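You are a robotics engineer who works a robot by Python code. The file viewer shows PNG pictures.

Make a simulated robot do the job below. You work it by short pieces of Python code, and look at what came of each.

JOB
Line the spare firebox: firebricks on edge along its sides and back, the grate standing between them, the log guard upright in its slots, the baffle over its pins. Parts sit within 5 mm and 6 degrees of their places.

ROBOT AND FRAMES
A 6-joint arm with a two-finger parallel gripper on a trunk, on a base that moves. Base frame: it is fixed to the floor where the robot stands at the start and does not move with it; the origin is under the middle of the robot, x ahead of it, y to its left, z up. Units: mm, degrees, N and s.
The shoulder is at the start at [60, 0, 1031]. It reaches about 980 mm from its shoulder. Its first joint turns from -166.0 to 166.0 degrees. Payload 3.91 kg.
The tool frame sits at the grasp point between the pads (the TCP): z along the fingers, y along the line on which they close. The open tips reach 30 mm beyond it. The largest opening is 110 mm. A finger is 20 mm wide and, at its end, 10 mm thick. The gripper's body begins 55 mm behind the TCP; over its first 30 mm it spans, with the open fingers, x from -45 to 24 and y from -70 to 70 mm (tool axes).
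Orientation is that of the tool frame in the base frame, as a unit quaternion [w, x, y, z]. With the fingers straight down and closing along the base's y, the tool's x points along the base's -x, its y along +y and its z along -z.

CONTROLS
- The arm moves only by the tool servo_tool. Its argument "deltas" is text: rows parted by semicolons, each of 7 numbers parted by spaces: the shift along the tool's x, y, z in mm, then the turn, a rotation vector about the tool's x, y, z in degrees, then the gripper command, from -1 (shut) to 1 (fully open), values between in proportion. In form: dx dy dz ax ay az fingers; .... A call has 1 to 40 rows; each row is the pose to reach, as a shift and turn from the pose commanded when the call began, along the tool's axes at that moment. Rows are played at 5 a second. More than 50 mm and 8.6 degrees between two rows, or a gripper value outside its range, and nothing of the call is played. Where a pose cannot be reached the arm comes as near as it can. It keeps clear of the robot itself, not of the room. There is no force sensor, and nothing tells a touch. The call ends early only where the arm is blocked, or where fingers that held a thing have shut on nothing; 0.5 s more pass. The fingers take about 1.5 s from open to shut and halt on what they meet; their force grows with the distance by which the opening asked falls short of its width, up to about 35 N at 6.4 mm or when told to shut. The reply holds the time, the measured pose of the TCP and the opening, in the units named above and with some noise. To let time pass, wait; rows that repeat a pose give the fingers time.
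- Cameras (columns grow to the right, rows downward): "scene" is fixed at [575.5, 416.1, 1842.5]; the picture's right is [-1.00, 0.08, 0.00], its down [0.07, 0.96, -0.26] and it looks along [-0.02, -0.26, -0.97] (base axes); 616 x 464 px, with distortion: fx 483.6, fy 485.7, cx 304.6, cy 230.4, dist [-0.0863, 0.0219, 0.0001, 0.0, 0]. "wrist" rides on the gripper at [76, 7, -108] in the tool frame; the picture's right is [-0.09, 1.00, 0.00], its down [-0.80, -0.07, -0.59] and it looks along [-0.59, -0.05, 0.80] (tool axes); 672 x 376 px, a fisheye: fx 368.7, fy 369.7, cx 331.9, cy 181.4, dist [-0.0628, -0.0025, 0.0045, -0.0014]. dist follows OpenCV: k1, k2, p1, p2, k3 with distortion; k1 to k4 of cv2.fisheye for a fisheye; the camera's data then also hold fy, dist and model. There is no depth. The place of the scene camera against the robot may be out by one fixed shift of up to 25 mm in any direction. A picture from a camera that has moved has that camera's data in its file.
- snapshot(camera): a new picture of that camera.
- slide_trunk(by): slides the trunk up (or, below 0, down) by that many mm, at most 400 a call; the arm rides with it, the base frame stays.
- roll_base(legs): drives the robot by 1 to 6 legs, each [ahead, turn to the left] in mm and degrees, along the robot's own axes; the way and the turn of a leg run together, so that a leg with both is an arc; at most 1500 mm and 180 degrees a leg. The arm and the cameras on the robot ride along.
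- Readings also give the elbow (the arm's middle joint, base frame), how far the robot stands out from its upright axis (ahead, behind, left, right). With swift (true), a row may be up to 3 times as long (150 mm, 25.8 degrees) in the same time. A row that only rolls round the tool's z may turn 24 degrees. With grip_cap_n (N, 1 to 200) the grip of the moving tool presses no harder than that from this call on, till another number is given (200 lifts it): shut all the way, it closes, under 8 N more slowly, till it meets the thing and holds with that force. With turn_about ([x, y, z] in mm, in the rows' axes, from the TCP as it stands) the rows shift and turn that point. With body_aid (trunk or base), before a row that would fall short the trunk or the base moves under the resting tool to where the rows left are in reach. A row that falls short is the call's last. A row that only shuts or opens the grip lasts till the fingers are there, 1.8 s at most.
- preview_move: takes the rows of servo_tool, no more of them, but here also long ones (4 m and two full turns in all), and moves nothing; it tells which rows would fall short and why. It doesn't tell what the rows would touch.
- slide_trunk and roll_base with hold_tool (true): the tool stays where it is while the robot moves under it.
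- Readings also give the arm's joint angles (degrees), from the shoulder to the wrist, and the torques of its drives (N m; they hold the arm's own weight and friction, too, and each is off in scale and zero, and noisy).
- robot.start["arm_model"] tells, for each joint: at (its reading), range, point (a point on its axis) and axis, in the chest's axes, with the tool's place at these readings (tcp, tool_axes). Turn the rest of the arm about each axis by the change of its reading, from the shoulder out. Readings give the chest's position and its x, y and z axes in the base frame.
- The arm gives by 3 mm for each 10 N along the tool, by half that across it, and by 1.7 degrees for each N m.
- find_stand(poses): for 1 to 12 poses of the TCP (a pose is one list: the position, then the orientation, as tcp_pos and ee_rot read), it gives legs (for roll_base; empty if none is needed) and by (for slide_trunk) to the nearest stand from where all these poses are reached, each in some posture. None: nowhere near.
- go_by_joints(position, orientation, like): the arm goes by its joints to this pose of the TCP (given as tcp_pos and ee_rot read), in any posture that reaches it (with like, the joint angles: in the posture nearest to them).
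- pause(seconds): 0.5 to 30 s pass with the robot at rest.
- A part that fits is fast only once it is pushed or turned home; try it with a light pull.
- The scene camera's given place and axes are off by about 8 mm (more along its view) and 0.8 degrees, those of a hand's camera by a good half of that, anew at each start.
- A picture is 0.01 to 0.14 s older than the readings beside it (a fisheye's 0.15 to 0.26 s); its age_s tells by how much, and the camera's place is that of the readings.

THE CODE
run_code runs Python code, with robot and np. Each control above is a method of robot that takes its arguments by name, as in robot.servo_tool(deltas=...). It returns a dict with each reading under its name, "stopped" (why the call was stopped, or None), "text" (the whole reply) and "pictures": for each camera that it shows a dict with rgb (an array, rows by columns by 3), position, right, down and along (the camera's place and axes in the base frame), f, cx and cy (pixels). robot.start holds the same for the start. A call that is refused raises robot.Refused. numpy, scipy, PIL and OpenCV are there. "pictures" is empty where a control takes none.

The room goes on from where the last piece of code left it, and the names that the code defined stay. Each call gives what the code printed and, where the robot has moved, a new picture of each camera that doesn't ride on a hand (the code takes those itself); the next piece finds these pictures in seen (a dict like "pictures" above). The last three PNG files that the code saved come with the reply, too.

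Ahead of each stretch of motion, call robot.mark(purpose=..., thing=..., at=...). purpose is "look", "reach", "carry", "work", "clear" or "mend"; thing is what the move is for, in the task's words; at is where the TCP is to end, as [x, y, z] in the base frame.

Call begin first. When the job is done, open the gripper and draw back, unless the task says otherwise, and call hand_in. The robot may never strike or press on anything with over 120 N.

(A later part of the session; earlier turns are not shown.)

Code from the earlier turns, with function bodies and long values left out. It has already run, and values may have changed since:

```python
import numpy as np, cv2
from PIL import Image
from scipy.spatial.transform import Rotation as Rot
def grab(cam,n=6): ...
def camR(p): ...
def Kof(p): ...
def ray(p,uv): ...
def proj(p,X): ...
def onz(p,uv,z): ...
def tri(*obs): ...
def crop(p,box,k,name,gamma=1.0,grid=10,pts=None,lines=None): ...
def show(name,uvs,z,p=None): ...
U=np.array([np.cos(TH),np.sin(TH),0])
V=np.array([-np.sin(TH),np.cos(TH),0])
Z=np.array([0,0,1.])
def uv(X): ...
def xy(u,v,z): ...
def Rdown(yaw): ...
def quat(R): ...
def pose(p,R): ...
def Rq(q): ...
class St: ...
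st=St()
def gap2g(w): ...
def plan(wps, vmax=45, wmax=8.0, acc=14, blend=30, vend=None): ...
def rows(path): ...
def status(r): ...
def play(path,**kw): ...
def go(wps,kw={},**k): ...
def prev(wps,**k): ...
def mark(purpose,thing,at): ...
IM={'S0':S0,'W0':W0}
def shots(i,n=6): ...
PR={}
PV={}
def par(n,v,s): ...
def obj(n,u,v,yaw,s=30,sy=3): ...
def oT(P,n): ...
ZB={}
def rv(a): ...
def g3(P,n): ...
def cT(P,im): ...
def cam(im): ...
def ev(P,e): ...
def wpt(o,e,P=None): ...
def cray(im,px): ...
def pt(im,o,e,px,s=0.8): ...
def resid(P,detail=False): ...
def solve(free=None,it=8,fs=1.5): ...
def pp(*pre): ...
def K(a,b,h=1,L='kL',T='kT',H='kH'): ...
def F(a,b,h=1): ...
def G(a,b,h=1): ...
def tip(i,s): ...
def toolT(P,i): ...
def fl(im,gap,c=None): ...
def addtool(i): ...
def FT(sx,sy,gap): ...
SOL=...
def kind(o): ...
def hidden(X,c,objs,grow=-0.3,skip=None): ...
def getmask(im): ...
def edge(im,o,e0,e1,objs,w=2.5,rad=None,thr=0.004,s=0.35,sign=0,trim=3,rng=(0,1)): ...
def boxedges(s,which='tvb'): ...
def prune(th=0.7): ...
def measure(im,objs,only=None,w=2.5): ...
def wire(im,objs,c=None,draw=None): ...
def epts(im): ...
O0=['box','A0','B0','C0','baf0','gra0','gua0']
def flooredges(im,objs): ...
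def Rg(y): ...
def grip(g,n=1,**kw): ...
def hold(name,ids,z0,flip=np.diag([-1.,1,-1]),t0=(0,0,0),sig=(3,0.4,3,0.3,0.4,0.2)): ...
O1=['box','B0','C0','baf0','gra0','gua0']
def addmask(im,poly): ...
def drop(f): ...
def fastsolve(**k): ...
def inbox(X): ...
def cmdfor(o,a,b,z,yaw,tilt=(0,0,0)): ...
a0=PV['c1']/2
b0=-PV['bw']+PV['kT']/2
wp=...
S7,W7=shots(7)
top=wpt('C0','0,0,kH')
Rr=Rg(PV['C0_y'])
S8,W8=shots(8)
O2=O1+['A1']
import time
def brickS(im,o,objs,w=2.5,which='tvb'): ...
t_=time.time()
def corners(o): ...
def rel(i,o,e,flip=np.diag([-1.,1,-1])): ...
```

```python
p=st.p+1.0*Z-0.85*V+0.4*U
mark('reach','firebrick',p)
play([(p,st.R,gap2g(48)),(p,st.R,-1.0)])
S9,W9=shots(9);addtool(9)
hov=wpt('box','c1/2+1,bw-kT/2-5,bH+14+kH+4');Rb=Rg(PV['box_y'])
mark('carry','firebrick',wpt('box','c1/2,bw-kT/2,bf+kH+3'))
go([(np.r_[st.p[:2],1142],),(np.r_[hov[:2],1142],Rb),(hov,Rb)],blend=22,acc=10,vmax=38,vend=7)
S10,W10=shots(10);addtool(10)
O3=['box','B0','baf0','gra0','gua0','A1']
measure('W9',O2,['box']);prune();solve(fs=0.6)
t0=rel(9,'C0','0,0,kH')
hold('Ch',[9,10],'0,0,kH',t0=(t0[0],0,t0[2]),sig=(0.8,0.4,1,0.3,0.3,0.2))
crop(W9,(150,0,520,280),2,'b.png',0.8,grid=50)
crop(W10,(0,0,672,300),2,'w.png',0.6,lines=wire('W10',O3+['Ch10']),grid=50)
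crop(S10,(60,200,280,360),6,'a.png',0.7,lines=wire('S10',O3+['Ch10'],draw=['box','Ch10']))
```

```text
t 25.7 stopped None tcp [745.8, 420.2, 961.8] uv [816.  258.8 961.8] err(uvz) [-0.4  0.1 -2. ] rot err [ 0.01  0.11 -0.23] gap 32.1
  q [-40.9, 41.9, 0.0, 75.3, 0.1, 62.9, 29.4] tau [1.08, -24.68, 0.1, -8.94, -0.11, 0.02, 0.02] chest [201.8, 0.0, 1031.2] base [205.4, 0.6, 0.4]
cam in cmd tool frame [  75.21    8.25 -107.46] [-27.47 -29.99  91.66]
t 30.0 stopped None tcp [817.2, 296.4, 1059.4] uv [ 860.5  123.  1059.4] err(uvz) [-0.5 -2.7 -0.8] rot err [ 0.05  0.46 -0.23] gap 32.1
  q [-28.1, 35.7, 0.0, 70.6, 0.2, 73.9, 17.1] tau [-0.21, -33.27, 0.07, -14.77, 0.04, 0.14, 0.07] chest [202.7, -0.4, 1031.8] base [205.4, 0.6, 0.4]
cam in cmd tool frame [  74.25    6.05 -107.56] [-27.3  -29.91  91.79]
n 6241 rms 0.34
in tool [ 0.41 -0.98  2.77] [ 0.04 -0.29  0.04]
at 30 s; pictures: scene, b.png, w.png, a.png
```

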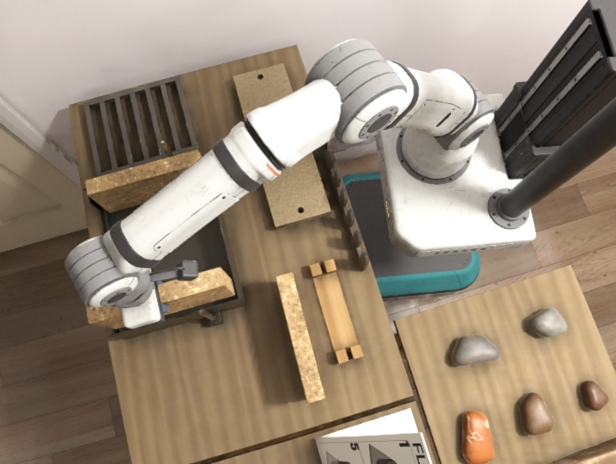

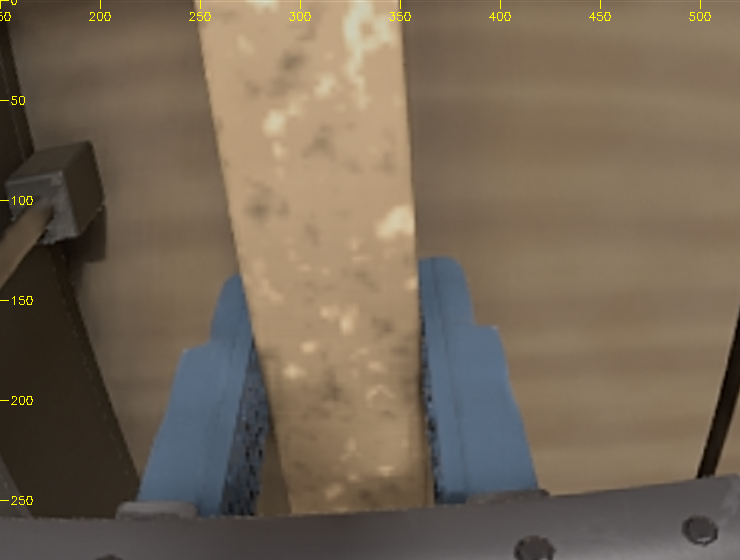

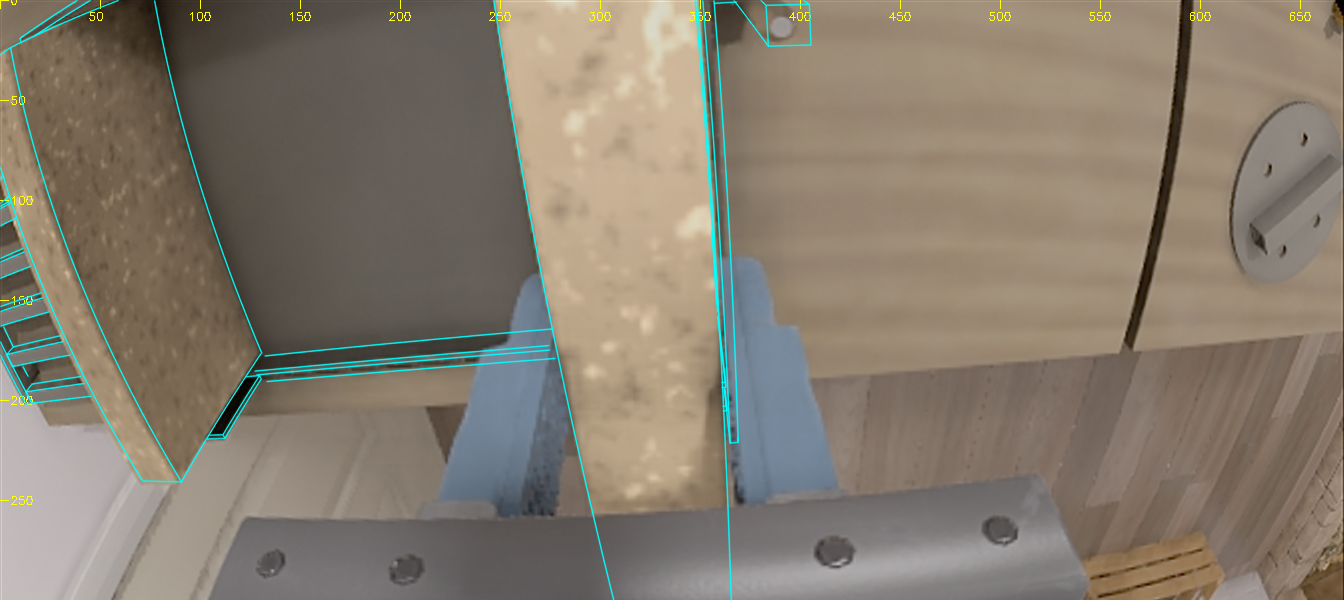

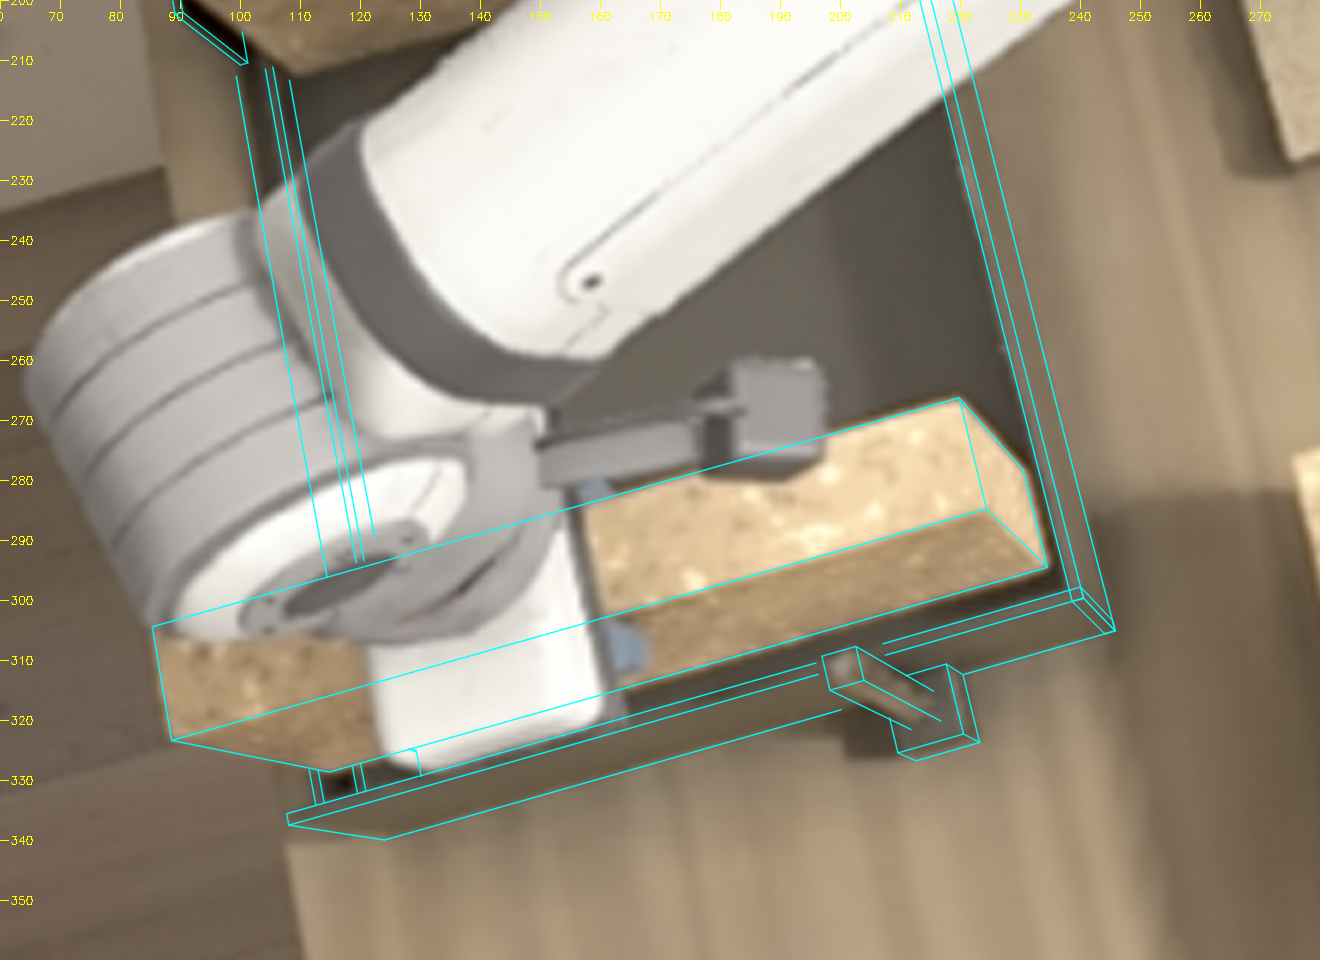

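```python
def loosen():
    for n in PR:
        if n[0]=='W' and '_t' in n: PR[n]=(0,0.8)
addmask('S10',[(60,230),(170,230),(172,335),(118,335),(118,309),(60,308)]);addmask('S10',[(170,255),(201,255),(201,283),(170,283)])
brickS('S10','Ch10',['Ch10']);measure('W10',O3+['Ch10'],['Ch10','A1','box']);brickS('W10','A1',O3)
drop(lambda k:k[0]=='W10' and k[1]=='box' and 'bH' in k[2])
pt('W10','box','pa,pb,pH',(390.5,13.5),1)
loosen();prune();solve(fs=0.6);pp('zt','b','k','A1','Ch','h_','c','p','W10');corners('Ch10');corners('A1')
print('tool - cmd',[ (i,uv(toolT(PV,i)[1]-IM['W%d'%i]['cmd'][0]).round(1),uv(Rot.from_matrix(toolT(PV,i)[0]@IM['W%d'%i]['cmd'][1].T).as_rotvec(degrees=True)).round(2)) for i in range(3,11)])
```

```text
n 6619 rms 0.34
h_tx=3.23(0.23)  h_rx=0.19(0.06)  h_ty=-6.71(0.34)  h_ry=0.26(0.06)  h_tz=-10.41(0.60)  h_rz=-0.02(0.06)  zt=848.45(0.87)  bw=149.15(0.23)  bt=3.61(0.11)  bH=82.89(0.60)  bD=250.89(0.69)  bf=7.87(0.60)  c1=232.55(0.52)  ct=2.85(0.21)  cp=21.36(0.83)  cH=63.04(0.68)  pa=60.76(0.41)  pb=165.14(0.31)  pH=156.26(0.81)  pr=4.00(1.50)  kL=227.74(0.38)  kT=31.55(0.09)  kH=111.30(0.56)  box_u=742.79(0.36)  box_v=-1.42(0.35)  box_y=-0.59(0.08)  baf0_u=577.42(0.40)  baf0_v=-165.11(0.45)  baf0_y=89.32(0.09)  A1_u=857.54(0.51)  A1_v=-136.60(0.53)  A1_y=-0.77(0.21)  Ch_tx=0.27(0.51)  Ch_ty=-0.01(0.19)  Ch_tz=2.69(0.62)  Ch_rx=0.10(0.21)  Ch_ry=0.04(0.23)  Ch_rz=0.04(0.12)  W10_tx=0.12(0.53)  W10_rx=0.15(0.09)  W10_ty=0.04(0.48)  W10_ry=0.03(0.09)  W10_tz=-0.62(0.59)  W10_rz=0.03(0.08)
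Ch10 [  3.23 111.9   96.85] [  4.06 111.79 208.14]
Ch10 [  3.27 143.46  96.88] [  4.1  143.34 208.17]
Ch10 [230.96 111.58  95.15] [231.79 111.47 206.44]
Ch10 [231.   143.14  95.18] [231.83 143.02 206.48]
A1 [   2.22 -149.42    7.87] [   2.22 -149.42  119.17]
A1 [   2.32 -117.86    7.87] [   2.32 -117.86  119.17]
A1 [ 229.96 -150.13    7.87] [ 229.96 -150.13  119.17]
A1 [ 230.05 -118.57    7.87] [ 230.05 -118.57  119.17]
tool - cmd [(3, array([ 0.2, -0.7, -1.1]), array([-0.02,  0.26,  0.03])), (4, array([ 0. , -0.3, -1.1]), array([-0.02,  0.28, -0.06])), (5, array([-0.1, -0.5, -2. ]), array([0.09, 0.33, 0.04])), (6, array([-0.2,  0.1, -1.4]), array([0.07, 0.28, 0.21])), (7, array([-1. , -0.8,  1.8]), array([0.11, 0.23, 0.12])), (8, array([-0.4,  0.4, -0.4]), array([0.08, 0.27, 0.08])), (9, array([ 0. ,  0.9, -1.2]), array([ 0.04,  0.27, -0.04])), (10, array([ 1.3, -1. , -1.8]), array([ 0.16,  0.38, -0.08]))]
at 30 s; pictures: none, as the robot has not moved
```

```python
a0=PV['c1']/2;b0=PV['bw']-PV['kT']/2
wp=[cmdfor('Ch10',a0+1.2,b0-4,84,0),cmdfor('Ch10',a0+1.2,b0-4,78,0),cmdfor('Ch10',a0-0.4,b0-3,66,0),cmdfor('Ch10',a0-0.2,b0-1,22,0),cmdfor('Ch10',a0+0.2,b0-0.7,PV['bf']-2.5,0)]
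mark('carry','firebrick',wp[-1][0])
go(wp,vmax=12,acc=4,vend=2,blend=3)
S11,W11=shots(11);addtool(11);hold('Ch',[11],'0,0,kH')
crop(W11,(0,0,672,300),2,'w.png',0.6,lines=wire('W11',O3+['Ch11']),grid=50)
crop(S11,(60,200,280,360),6,'a.png',0.7)
corners('Ch11')
```

```text
t 32.4 stopped None tcp [813.9, 302.2, 971.3] uv [858.5 129.4 971.3] err(uvz) [-1.1 -1.6  1.7] rot err [-0.06  0.33 -0.19] gap 32.1
  q [-28.8, 39.4, 0.0, 78.2, -0.1, 62.4, 17.7] tau [-1.58, -28.5, 0.04, -11.61, 0.31, 0.0, 0.16] chest [202.3, -0.6, 1032.0] base [205.5, 0.6, 0.4]
cam in cmd tool frame [  75.53    6.18 -110.89] [-27.16 -30.02  91.74]
Ch11 [  1.1  115.84   9.44] [  1.13 116.44 120.74]
Ch11 [  1.11 147.4    9.27] [  1.14 147.99 120.57]
Ch11 [228.83 115.74   9.38] [228.86 116.33 120.67]
Ch11 [228.85 147.29   9.21] [228.88 147.89 120.5 ]
at 32 s; pictures: scene, w.png, a.png
```

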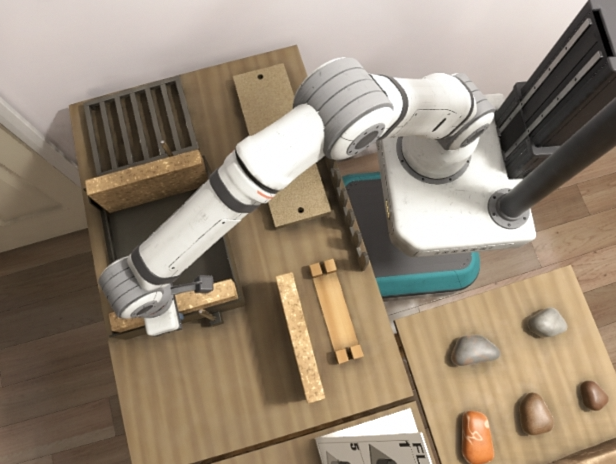

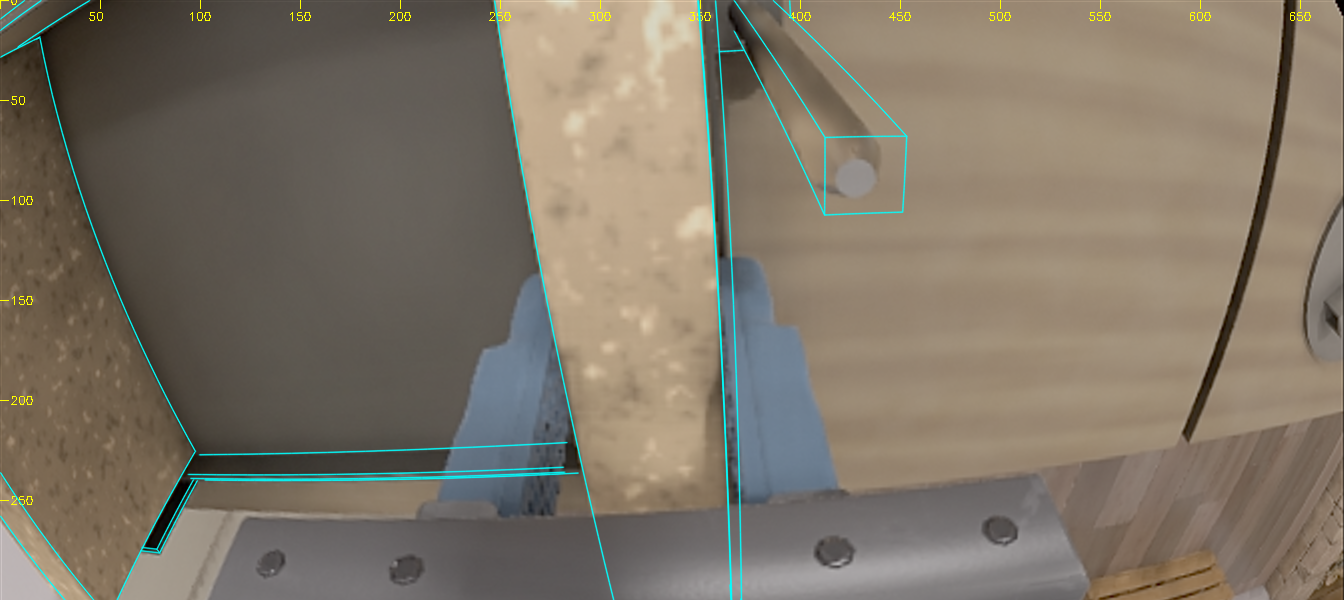

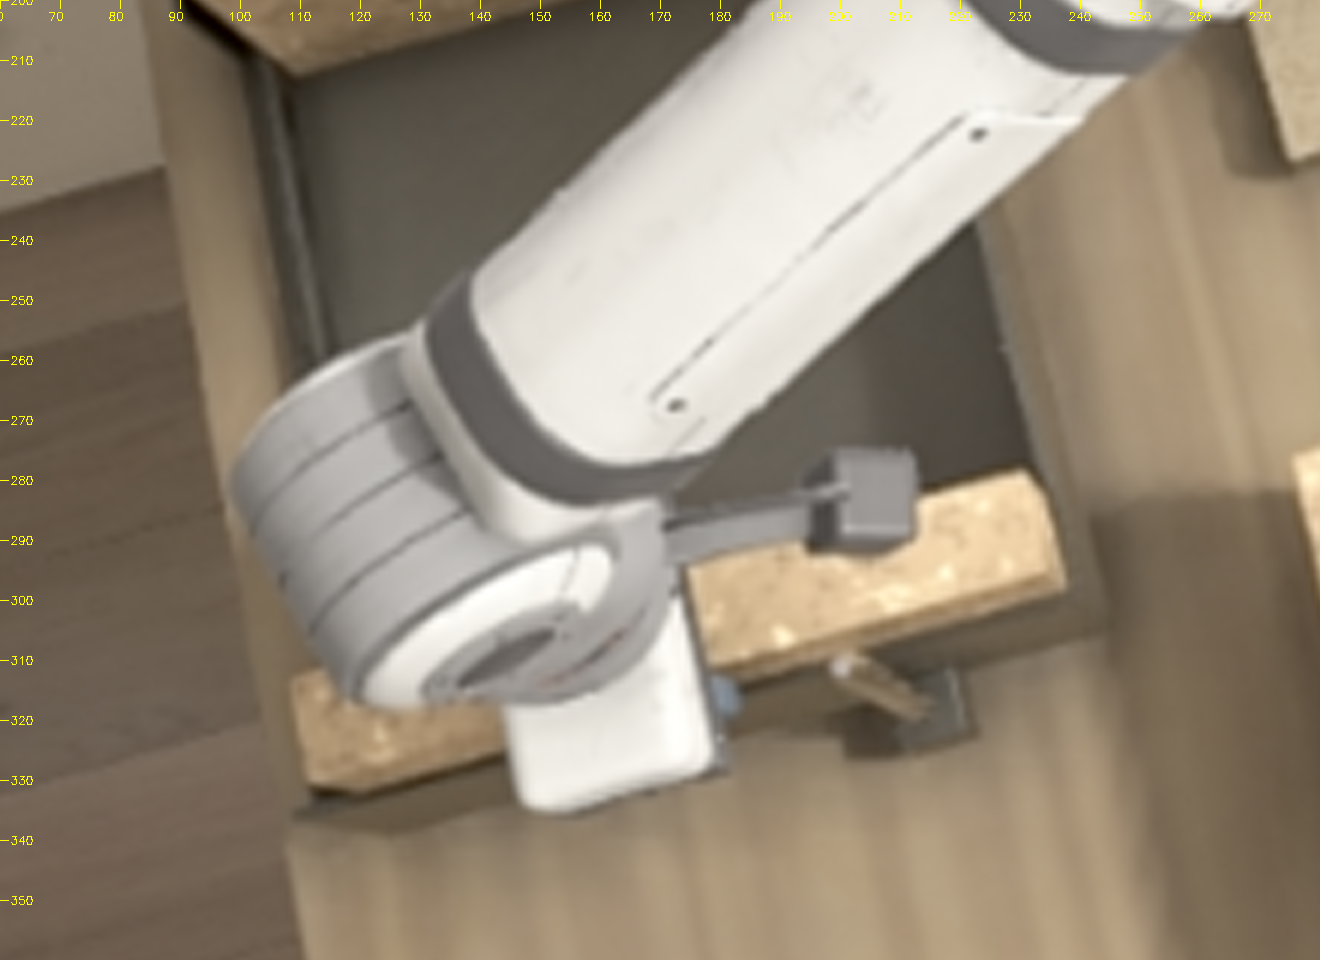

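```python
pt('W11','box','pa,pb,pH',(427.7,88.7),1);brickS('W11','A1',O3+['Ch11']);measure('W11',O3+['Ch11'],['Ch11'])
loosen();prune();solve(fs=0.6);corners('Ch11')
mark('clear','firebrick',st.p+70*Z)
play([(st.p-1*Z,st.R,-1.0),(st.p-1*Z,st.R,gap2g(56))])
top=wpt('B0','0,0,kH');Rr=Rg(PV['B0_y'])
mark('reach','firebrick',top+4*Z)
go([(np.r_[st.p[:2],1070],),(np.r_[top[:2],1060],Rr),(top+4*Z,Rr)],vend=8)
S12,W12=shots(12);addtool(12)
X=uv(wpt('Ch11','0,0,0'));obj('C1',X[0],X[1],PV['box_y'],5,2);ZB['C1']='bf'
O4=O3+['C1']
crop(W12,(0,0,672,300),2,'w.png',0.6,lines=wire('W12',O4),grid=50)
crop(S12,(60,200,280,360),6,'a.png',0.7,lines=wire('S12',O4,draw=['C1']))
```

```text
n 6792 rms 0.34
Ch11 [  0.7  116.92   9.22] [  0.86 117.37 120.93]
Ch11 [  0.73 148.48   9.09] [  0.89 148.93 120.8 ]
Ch11 [228.34 116.68   8.89] [228.51 117.13 120.6 ]
Ch11 [228.38 148.24   8.76] [228.54 148.69 120.47]
t 34.1 stopped None tcp [814.4, 303.3, 968.3] uv [859.2 130.3 968.3] err(uvz) [-0.3 -0.7 -0.3] rot err [-0.21 -0.   -0.31] gap 55.8
  q [-28.8, 39.8, 0.0, 78.4, -0.5, 61.5, 18.0] tau [-0.04, -23.1, -0.17, -8.34, 0.06, 0.15, 0.06] chest [202.0, -0.8, 1030.0] base [205.4, 0.6, 0.4]
t 38.6 stopped None tcp [591.1, 375.7, 964.1] uv [655.4 246.9 964.1] err(uvz) [ 0.7 -0.6  0.3] rot err [ 0.11  0.23 -0.26] gap 55.8
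  q [-48.7, 23.6, 0.0, 107.3, 0.3, 49.2, -51.0] tau [-0.99, -18.07, -0.01, -7.55, 0.06, 0.12, 0.14] chest [202.0, -0.8, 1030.0] base [205.4, 0.6, 0.4]
cam in cmd tool frame [  76.76    6.52 -107.71] [-27.74 -30.28  91.8 ]
at 39 s; pictures: scene, w.png, a.png
```

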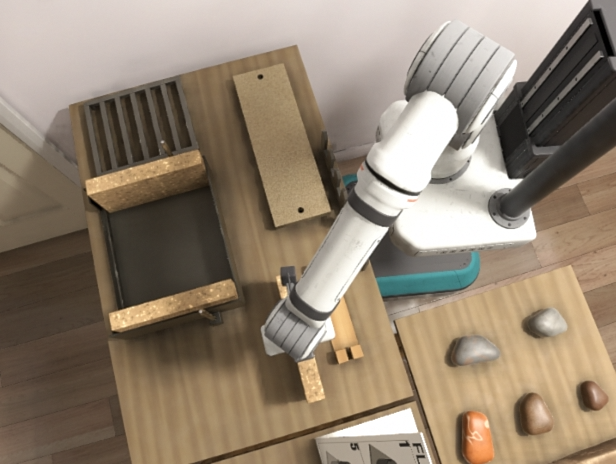

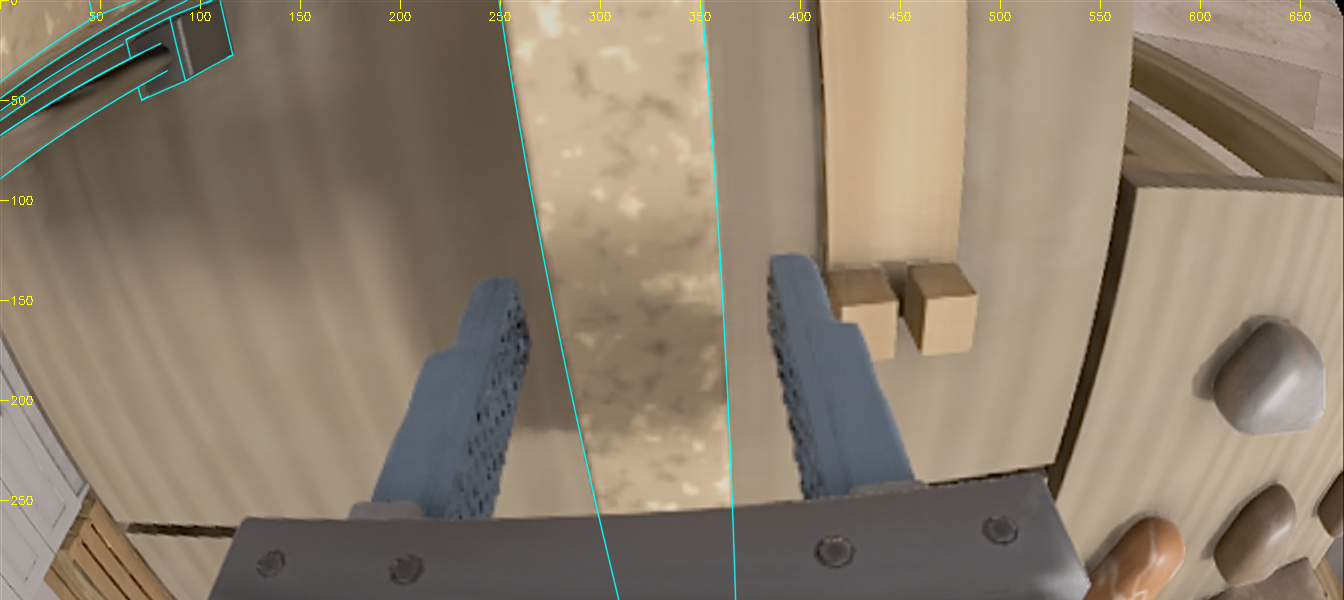

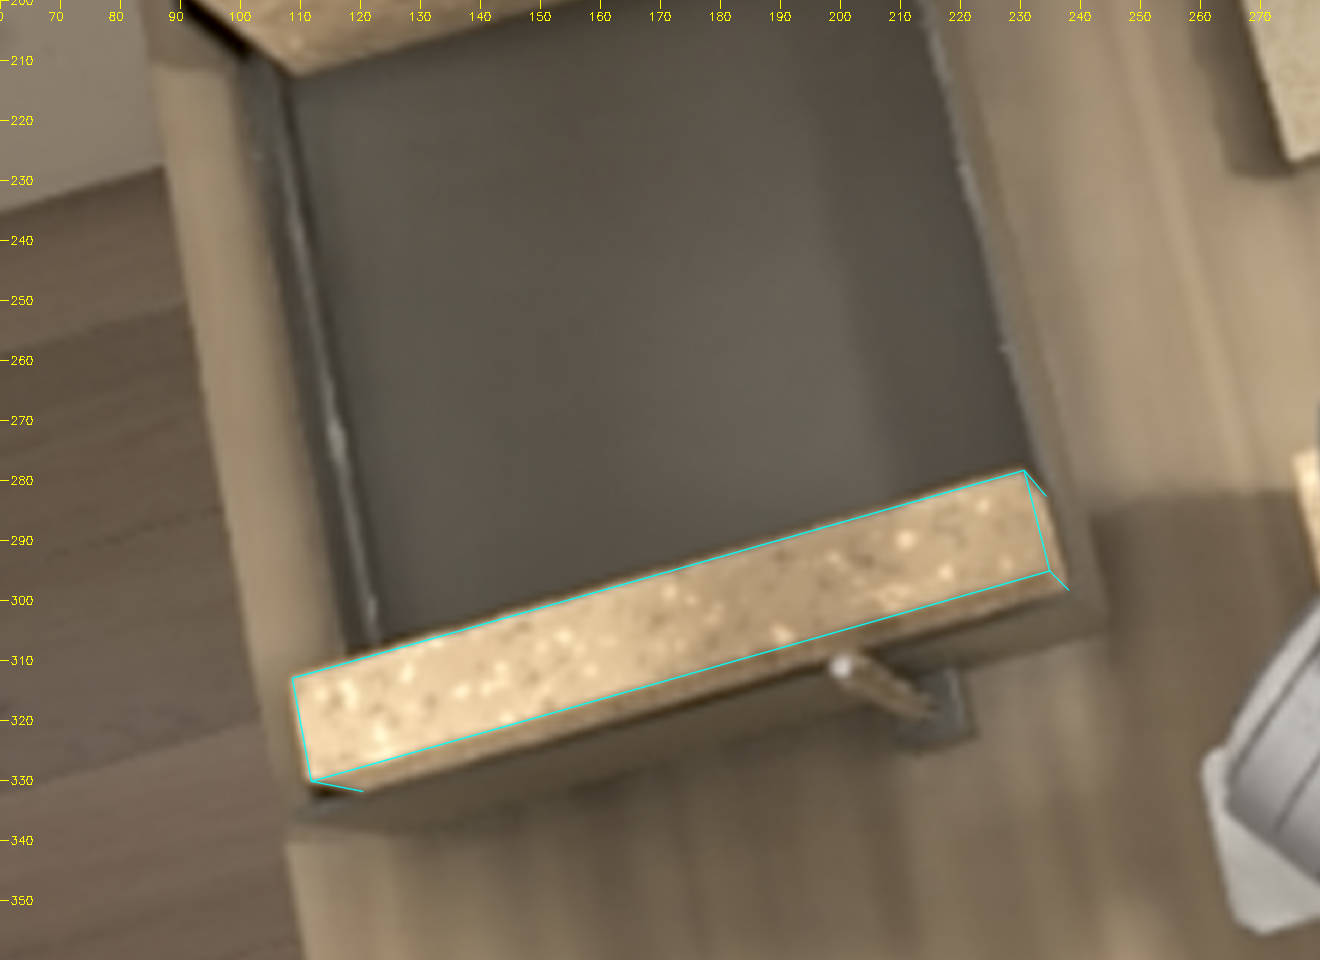

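```python
brickS('S12','C1',O4,which='t');brickS('S12','A1',O4);measure('W12',O4,['B0','box'])
loosen();prune();solve(fs=0.6);corners('C1');corners('A1');rel(12,'B0','0,0,kH')
mark('reach','firebrick',st.p)
grip(-1.0)
S13,W13=shots(13);addtool(13)
hov=wpt('box','kT/2+6,0,bf+kH+14+kH+5');Rb=Rg(PV['box_y']+90)
mark('carry','firebrick',wpt('box','kT/2,0,bf+kH+3'))
go([(np.r_[st.p[:2],1112],),(np.r_[hov[:2],1112],Rb),(hov,Rb)],blend=25,acc=10,vmax=38,vend=7)
S14,W14=shots(14);addtool(14)
t0=rel(12,'B0','0,0,kH')
O5=['box','baf0','gra0','gua0','A1','C1']
hold('Bh',[13,14],'0,0,kH',t0=(t0[0],0,t0[2]),sig=(0.8,0.4,1,0.3,0.3,0.2))
crop(W14,(0,0,672,300),2,'w.png',0.6,lines=wire('W14',O5+['Bh14']),grid=50)
crop(S14,(140,110,300,330),6,'a.png',0.7,lines=wire('S14',O5+['Bh14'],draw=['Bh14']))
```

```text
n 7135 rms 0.36
C1 [  1.24 116.33   8.34] [  1.24 116.33 120.04]
C1 [  1.19 147.85   8.34] [  1.19 147.85 120.04]
C1 [228.93 116.73   8.34] [228.93 116.73 120.04]
C1 [228.87 148.25   8.34] [228.87 148.25 120.04]
A1 [   2.08 -149.09    8.34] [   2.08 -149.09  120.04]
A1 [   2.17 -117.57    8.34] [   2.17 -117.57  120.04]
A1 [ 229.76 -149.73    8.34] [ 229.76 -149.73  120.04]
A1 [ 229.85 -118.21    8.34] [ 229.85 -118.21  120.04]
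in tool [0.05 0.96 4.71] [ 0.05  0.16 -0.1 ]
t 39.6 stopped None tcp [589.4, 375.8, 964.0] uv [653.8 247.3 964. ] err(uvz) [-1.  -0.1  0.2] rot err [ 0.09  0.07 -0.26] gap 32.0
  q [-48.8, 23.6, 0.0, 107.3, 0.2, 49.2, -50.9] tau [0.64, -17.76, -0.21, -7.63, -0.04, -0.27, 0.05] chest [201.7, -0.8, 1030.0] base [205.4, 0.6, 0.4]
cam in cmd tool frame [  73.8     6.62 -108.51] [-27.7  -30.2   91.86]
t 43.8 stopped None tcp [749.7, 154.2, 1096.8] uv [ 765.4   -2.4 1096.8] err(uvz) [ 0.9 -0.5 -1.8] rot err [ 0.25  0.05 -0.5 ] gap 32.0
  q [-17.4, 16.7, 0.0, 94.9, 0.3, 68.3, -83.5] tau [-0.05, -25.36, 0.23, -14.34, 0.07, 0.08, 0.11] chest [203.2, -0.0, 1031.5] base [205.5, 0.6, 0.4]
cam in cmd tool frame [  76.94    6.85 -104.76] [-27.83 -30.35  91.81]
in tool [0.05 0.96 4.71] [ 0.05  0.16 -0.1 ]
at 44 s; pictures: scene, w.png, a.png
```

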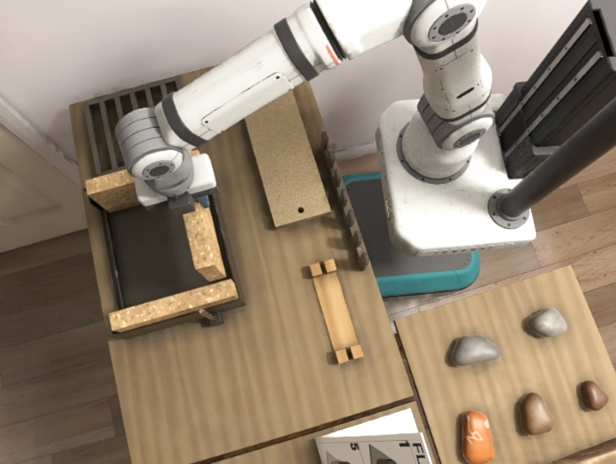

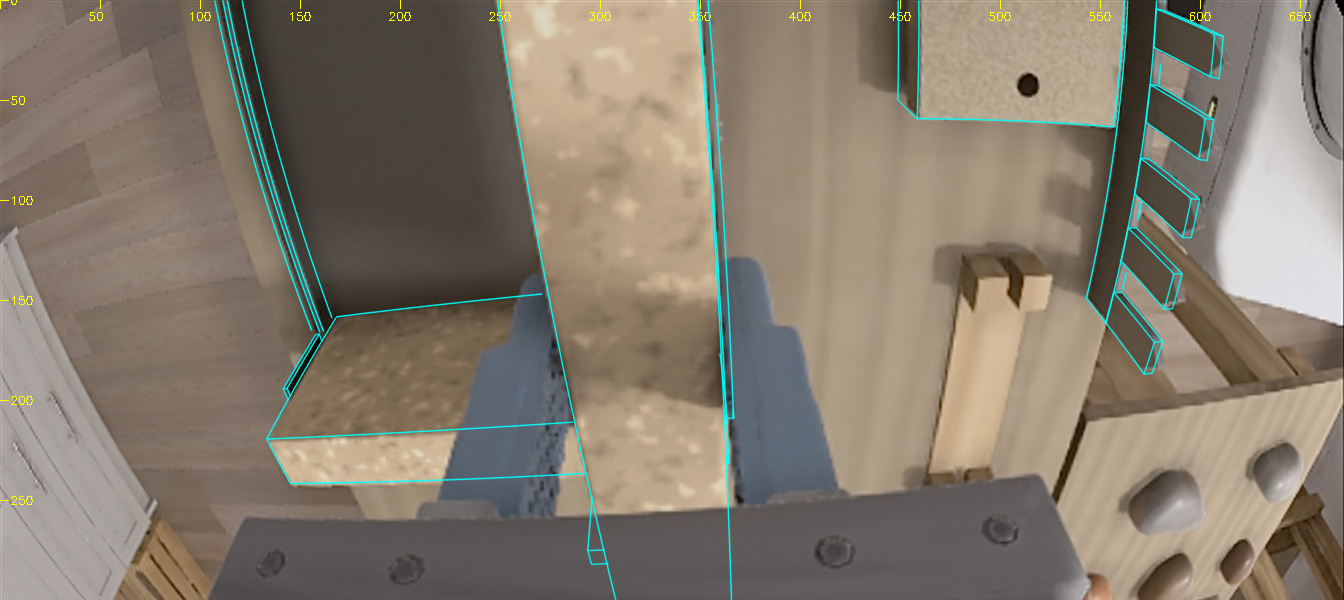

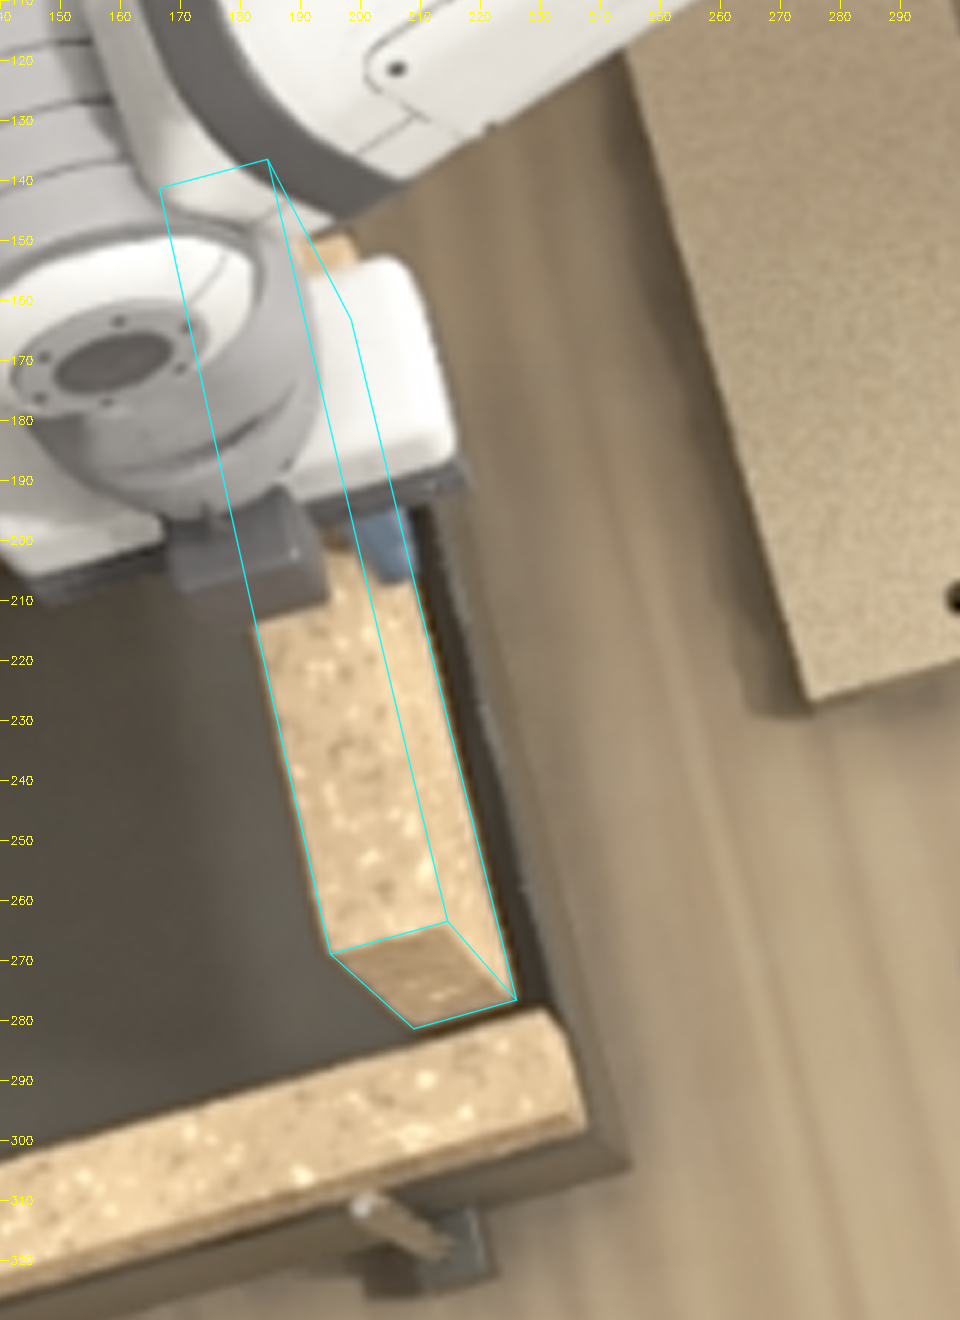

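```python
addmask('S14',[(100,100),(230,100),(230,214),(100,220)])
brickS('S14','Bh14',['Bh14']);measure('W14',O5+['Bh14'],['Bh14','box','baf0']);brickS('W14','C1',O5+['Bh14'])
drop(lambda k:k[0]=='W14' and k[1]=='box' and 'bH' in k[2])
pt('W14','baf0','pb,0,fT',(514,42.3),.6)
loosen();prune();solve(fs=0.6);pp('zt','b','k','Bh','W14');corners('Bh14');corners('C1');corners('A1')
bR=inbox(wpt('A1',K(-1,1)))[1];bL=inbox(wpt('C1',K(-1,-1)))[1];bm=(bR+bL)/2;print(bR,bL)
assert abs(inbox(wpt('Bh14','0,0,0'))[1]-bm)<2.5 and bL-bR-PV['kL']>4.5
a0=PV['kT']/2
wp=[cmdfor('Bh14',a0+5,bm,124,90),cmdfor('Bh14',a0+4,bm,76,90),cmdfor('Bh14',a0+1.5,bm,25,90),cmdfor('Bh14',a0+1.2,bm,PV['bf']-2.5,90)]
mark('carry','firebrick',wp[-1][0])
go(wp,vmax=16,acc=4,vend=2,blend=3)
S15,W15=shots(15);addtool(15);hold('Bh',[15],'0,0,kH')
crop(W15,(0,0,672,300),2,'w.png',0.6,lines=wire('W15',O5+['Bh15']),grid=50)
crop(W14,(410,0,600,100),7,'a.png',0.6)
corners('Bh15')
```

```text
n 7544 rms 0.36
zt=847.69(0.69)  bw=149.07(0.21)  bt=3.62(0.11)  bH=83.41(0.42)  bD=250.87(0.68)  bf=8.56(0.42)  kL=227.67(0.34)  kT=31.50(0.09)  kH=111.83(0.34)  box_u=742.72(0.32)  box_v=-1.66(0.31)  box_y=-0.60(0.07)  baf0_u=577.36(0.38)  baf0_v=-165.23(0.43)  baf0_y=89.32(0.08)  Bh_tx=-0.14(0.53)  Bh_ty=0.09(0.17)  Bh_tz=4.26(0.61)  Bh_rx=-0.13(0.20)  Bh_ry=0.11(0.27)  Bh_rz=-0.04(0.12)  W14_tx=0.41(0.49)  W14_rx=-0.04(0.09)  W14_ty=-0.08(0.52)  W14_ry=-0.05(0.07)  W14_tz=-0.45(0.40)  W14_rz=-0.09(0.08)
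Bh14 [  37.74 -114.2   131.03] [  38.05 -114.34  242.85]
Bh14 [   6.24 -114.06  131.11] [   6.55 -114.2   242.94]
Bh14 [ 38.76 113.47 131.31] [ 39.07 113.33 243.13]
Bh14 [  7.26 113.61 131.4 ] [  7.57 113.47 243.22]
C1 [  1.24 116.36   8.56] [  1.24 116.36 120.38]
C1 [  1.12 147.86   8.56] [  1.12 147.86 120.38]
C1 [228.91 117.21   8.56] [228.91 117.21 120.38]
C1 [228.8  148.71   8.56] [228.8  148.71 120.38]
A1 [   2.04 -149.      8.56] [   2.04 -149.    120.38]
A1 [   2.12 -117.5     8.56] [   2.12 -117.5   120.38]
A1 [ 229.71 -149.6     8.56] [ 229.71 -149.6   120.38]
A1 [ 229.8  -118.1     8.56] [ 229.8  -118.1   120.38]
-117.4995332523623 116.36354623519718
t 46.7 stopped None tcp [742.1, 152.1, 974.5] uv [757.5  -2.9 974.5] err(uvz) [-1.1 -0.9  1. ] rot err [ 0.23  0.14 -0.34] gap 32.0
  q [-17.6, 23.2, 0.0, 105.9, 0.2, 50.8, -83.7] tau [-1.12, -23.72, -0.1, -10.01, -0.09, 0.37, 0.1] chest [203.1, -0.0, 1031.6] base [205.4, 0.6, 0.4]
cam in cmd tool frame [  76.55    6.44 -109.04] [-27.83 -30.27  91.75]
Bh15 [  32.55 -113.77   10.76] [  32.68 -113.78  122.58]
Bh15 [   1.05 -113.87   10.79] [   1.19 -113.88  122.62]
Bh15 [ 31.84 113.9   10.77] [ 31.98 113.89 122.6 ]
Bh15 [  0.35 113.8   10.81] [  0.48 113.8  122.64]
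at 47 s; pictures: scene, w.png, a.png
```

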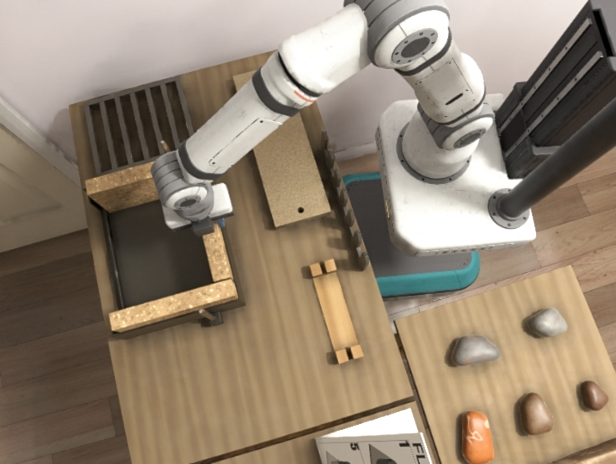

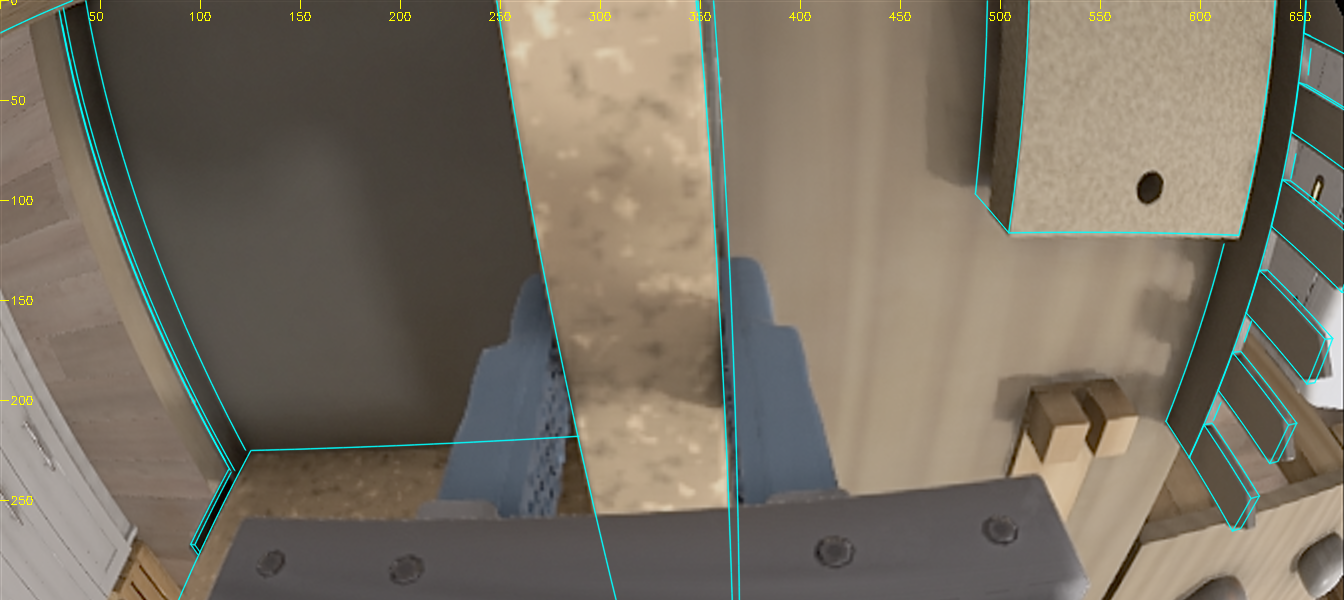

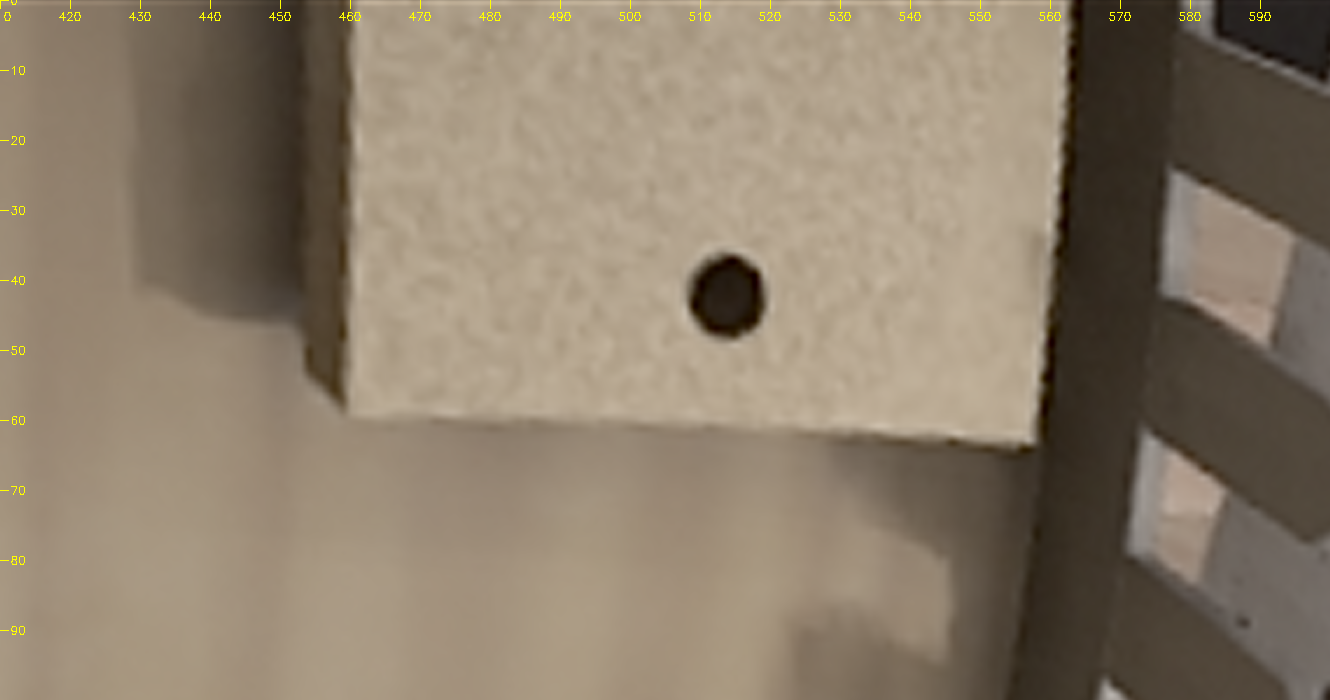

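```python
def intool(i):
    c=cam('S%d'%i);R,t=toolT(PV,i);q=dict(c);q.update(position=R.T@(c['position']-t),right=R.T@c['right'],down=R.T@c['down'],along=R.T@c['along']);return q
def tbox(i,x0,x1,y0,y1,z0,z1):
    c=intool(i);return [proj(c,[ev(PV,a),ev(PV,b)]) for a,b in boxedges(tuple(map(str,(x0,x1,y0,y1,z0,z1))))]
ims=[]
for i,(cx,cy) in [(6,(145,115)),(10,(180,272)),(12,(290,285)),(8,(245,360))]:
    crop(IM['S%d'%i],(cx-30,cy-30,cx+30,cy+30),7,'t.png',0.7,lines=tbox(i,62,100,-8,22,-135,-97));ims.append(np.array(Image.open('t.png')))
Image.fromarray(np.concatenate(ims,1)).save('a.png')
print('wall foot W0',uv(onz(cam('W0'),[(290,2),(296,20),(310,55)],0)))
print('wall foot S',uv(onz(cam('S0'),[(340,161),(400,148),(455,136)],0)))
print('table right edge',uv(wpt('tab','865,tv0,0')));pp('g','t')
crop(IM['W6'],(60,170,240,270),6,'b.png',0.6)
crop(IM['W7'],(0,0,270,260),5,'c.png',0.6,lines=wire('W7',O1,draw=['gra0']))
```

```text
wall foot W0 [[ 364.92 -429.61    0.  ]
 [ 432.13 -430.87    0.  ]
 [ 567.08 -425.38    0.  ]]
wall foot S [[ 288.1  -432.46    0.  ]
 [  30.78 -416.27    0.  ]
 [-212.36 -401.99    0.  ]]
table right edge [ 859.82 -415.63  847.69]
gL=226.12(0.58)  gW=191.12(0.84)  gH=25.41(0.69)  gb=11.28(0.15)  gr=10.92(0.57)  tu0=469.35(1.14)  tu1=1027.13(2.55)  tv0=-404.74(1.97)  tv1=421.38(2.23)  gra0_u=865.64(0.53)  gra0_v=-296.49(0.62)  gra0_y=0.44(0.11)  gua0_u=490.38(0.52)  gua0_v=6.01(0.62)  gua0_y=89.37(0.23)  tab_u=0.00(0.01)  tab_v=0.00(0.01)  tab_y=-0.72(0.15)
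at 47 s; pictures: a.png, b.png, c.png
```

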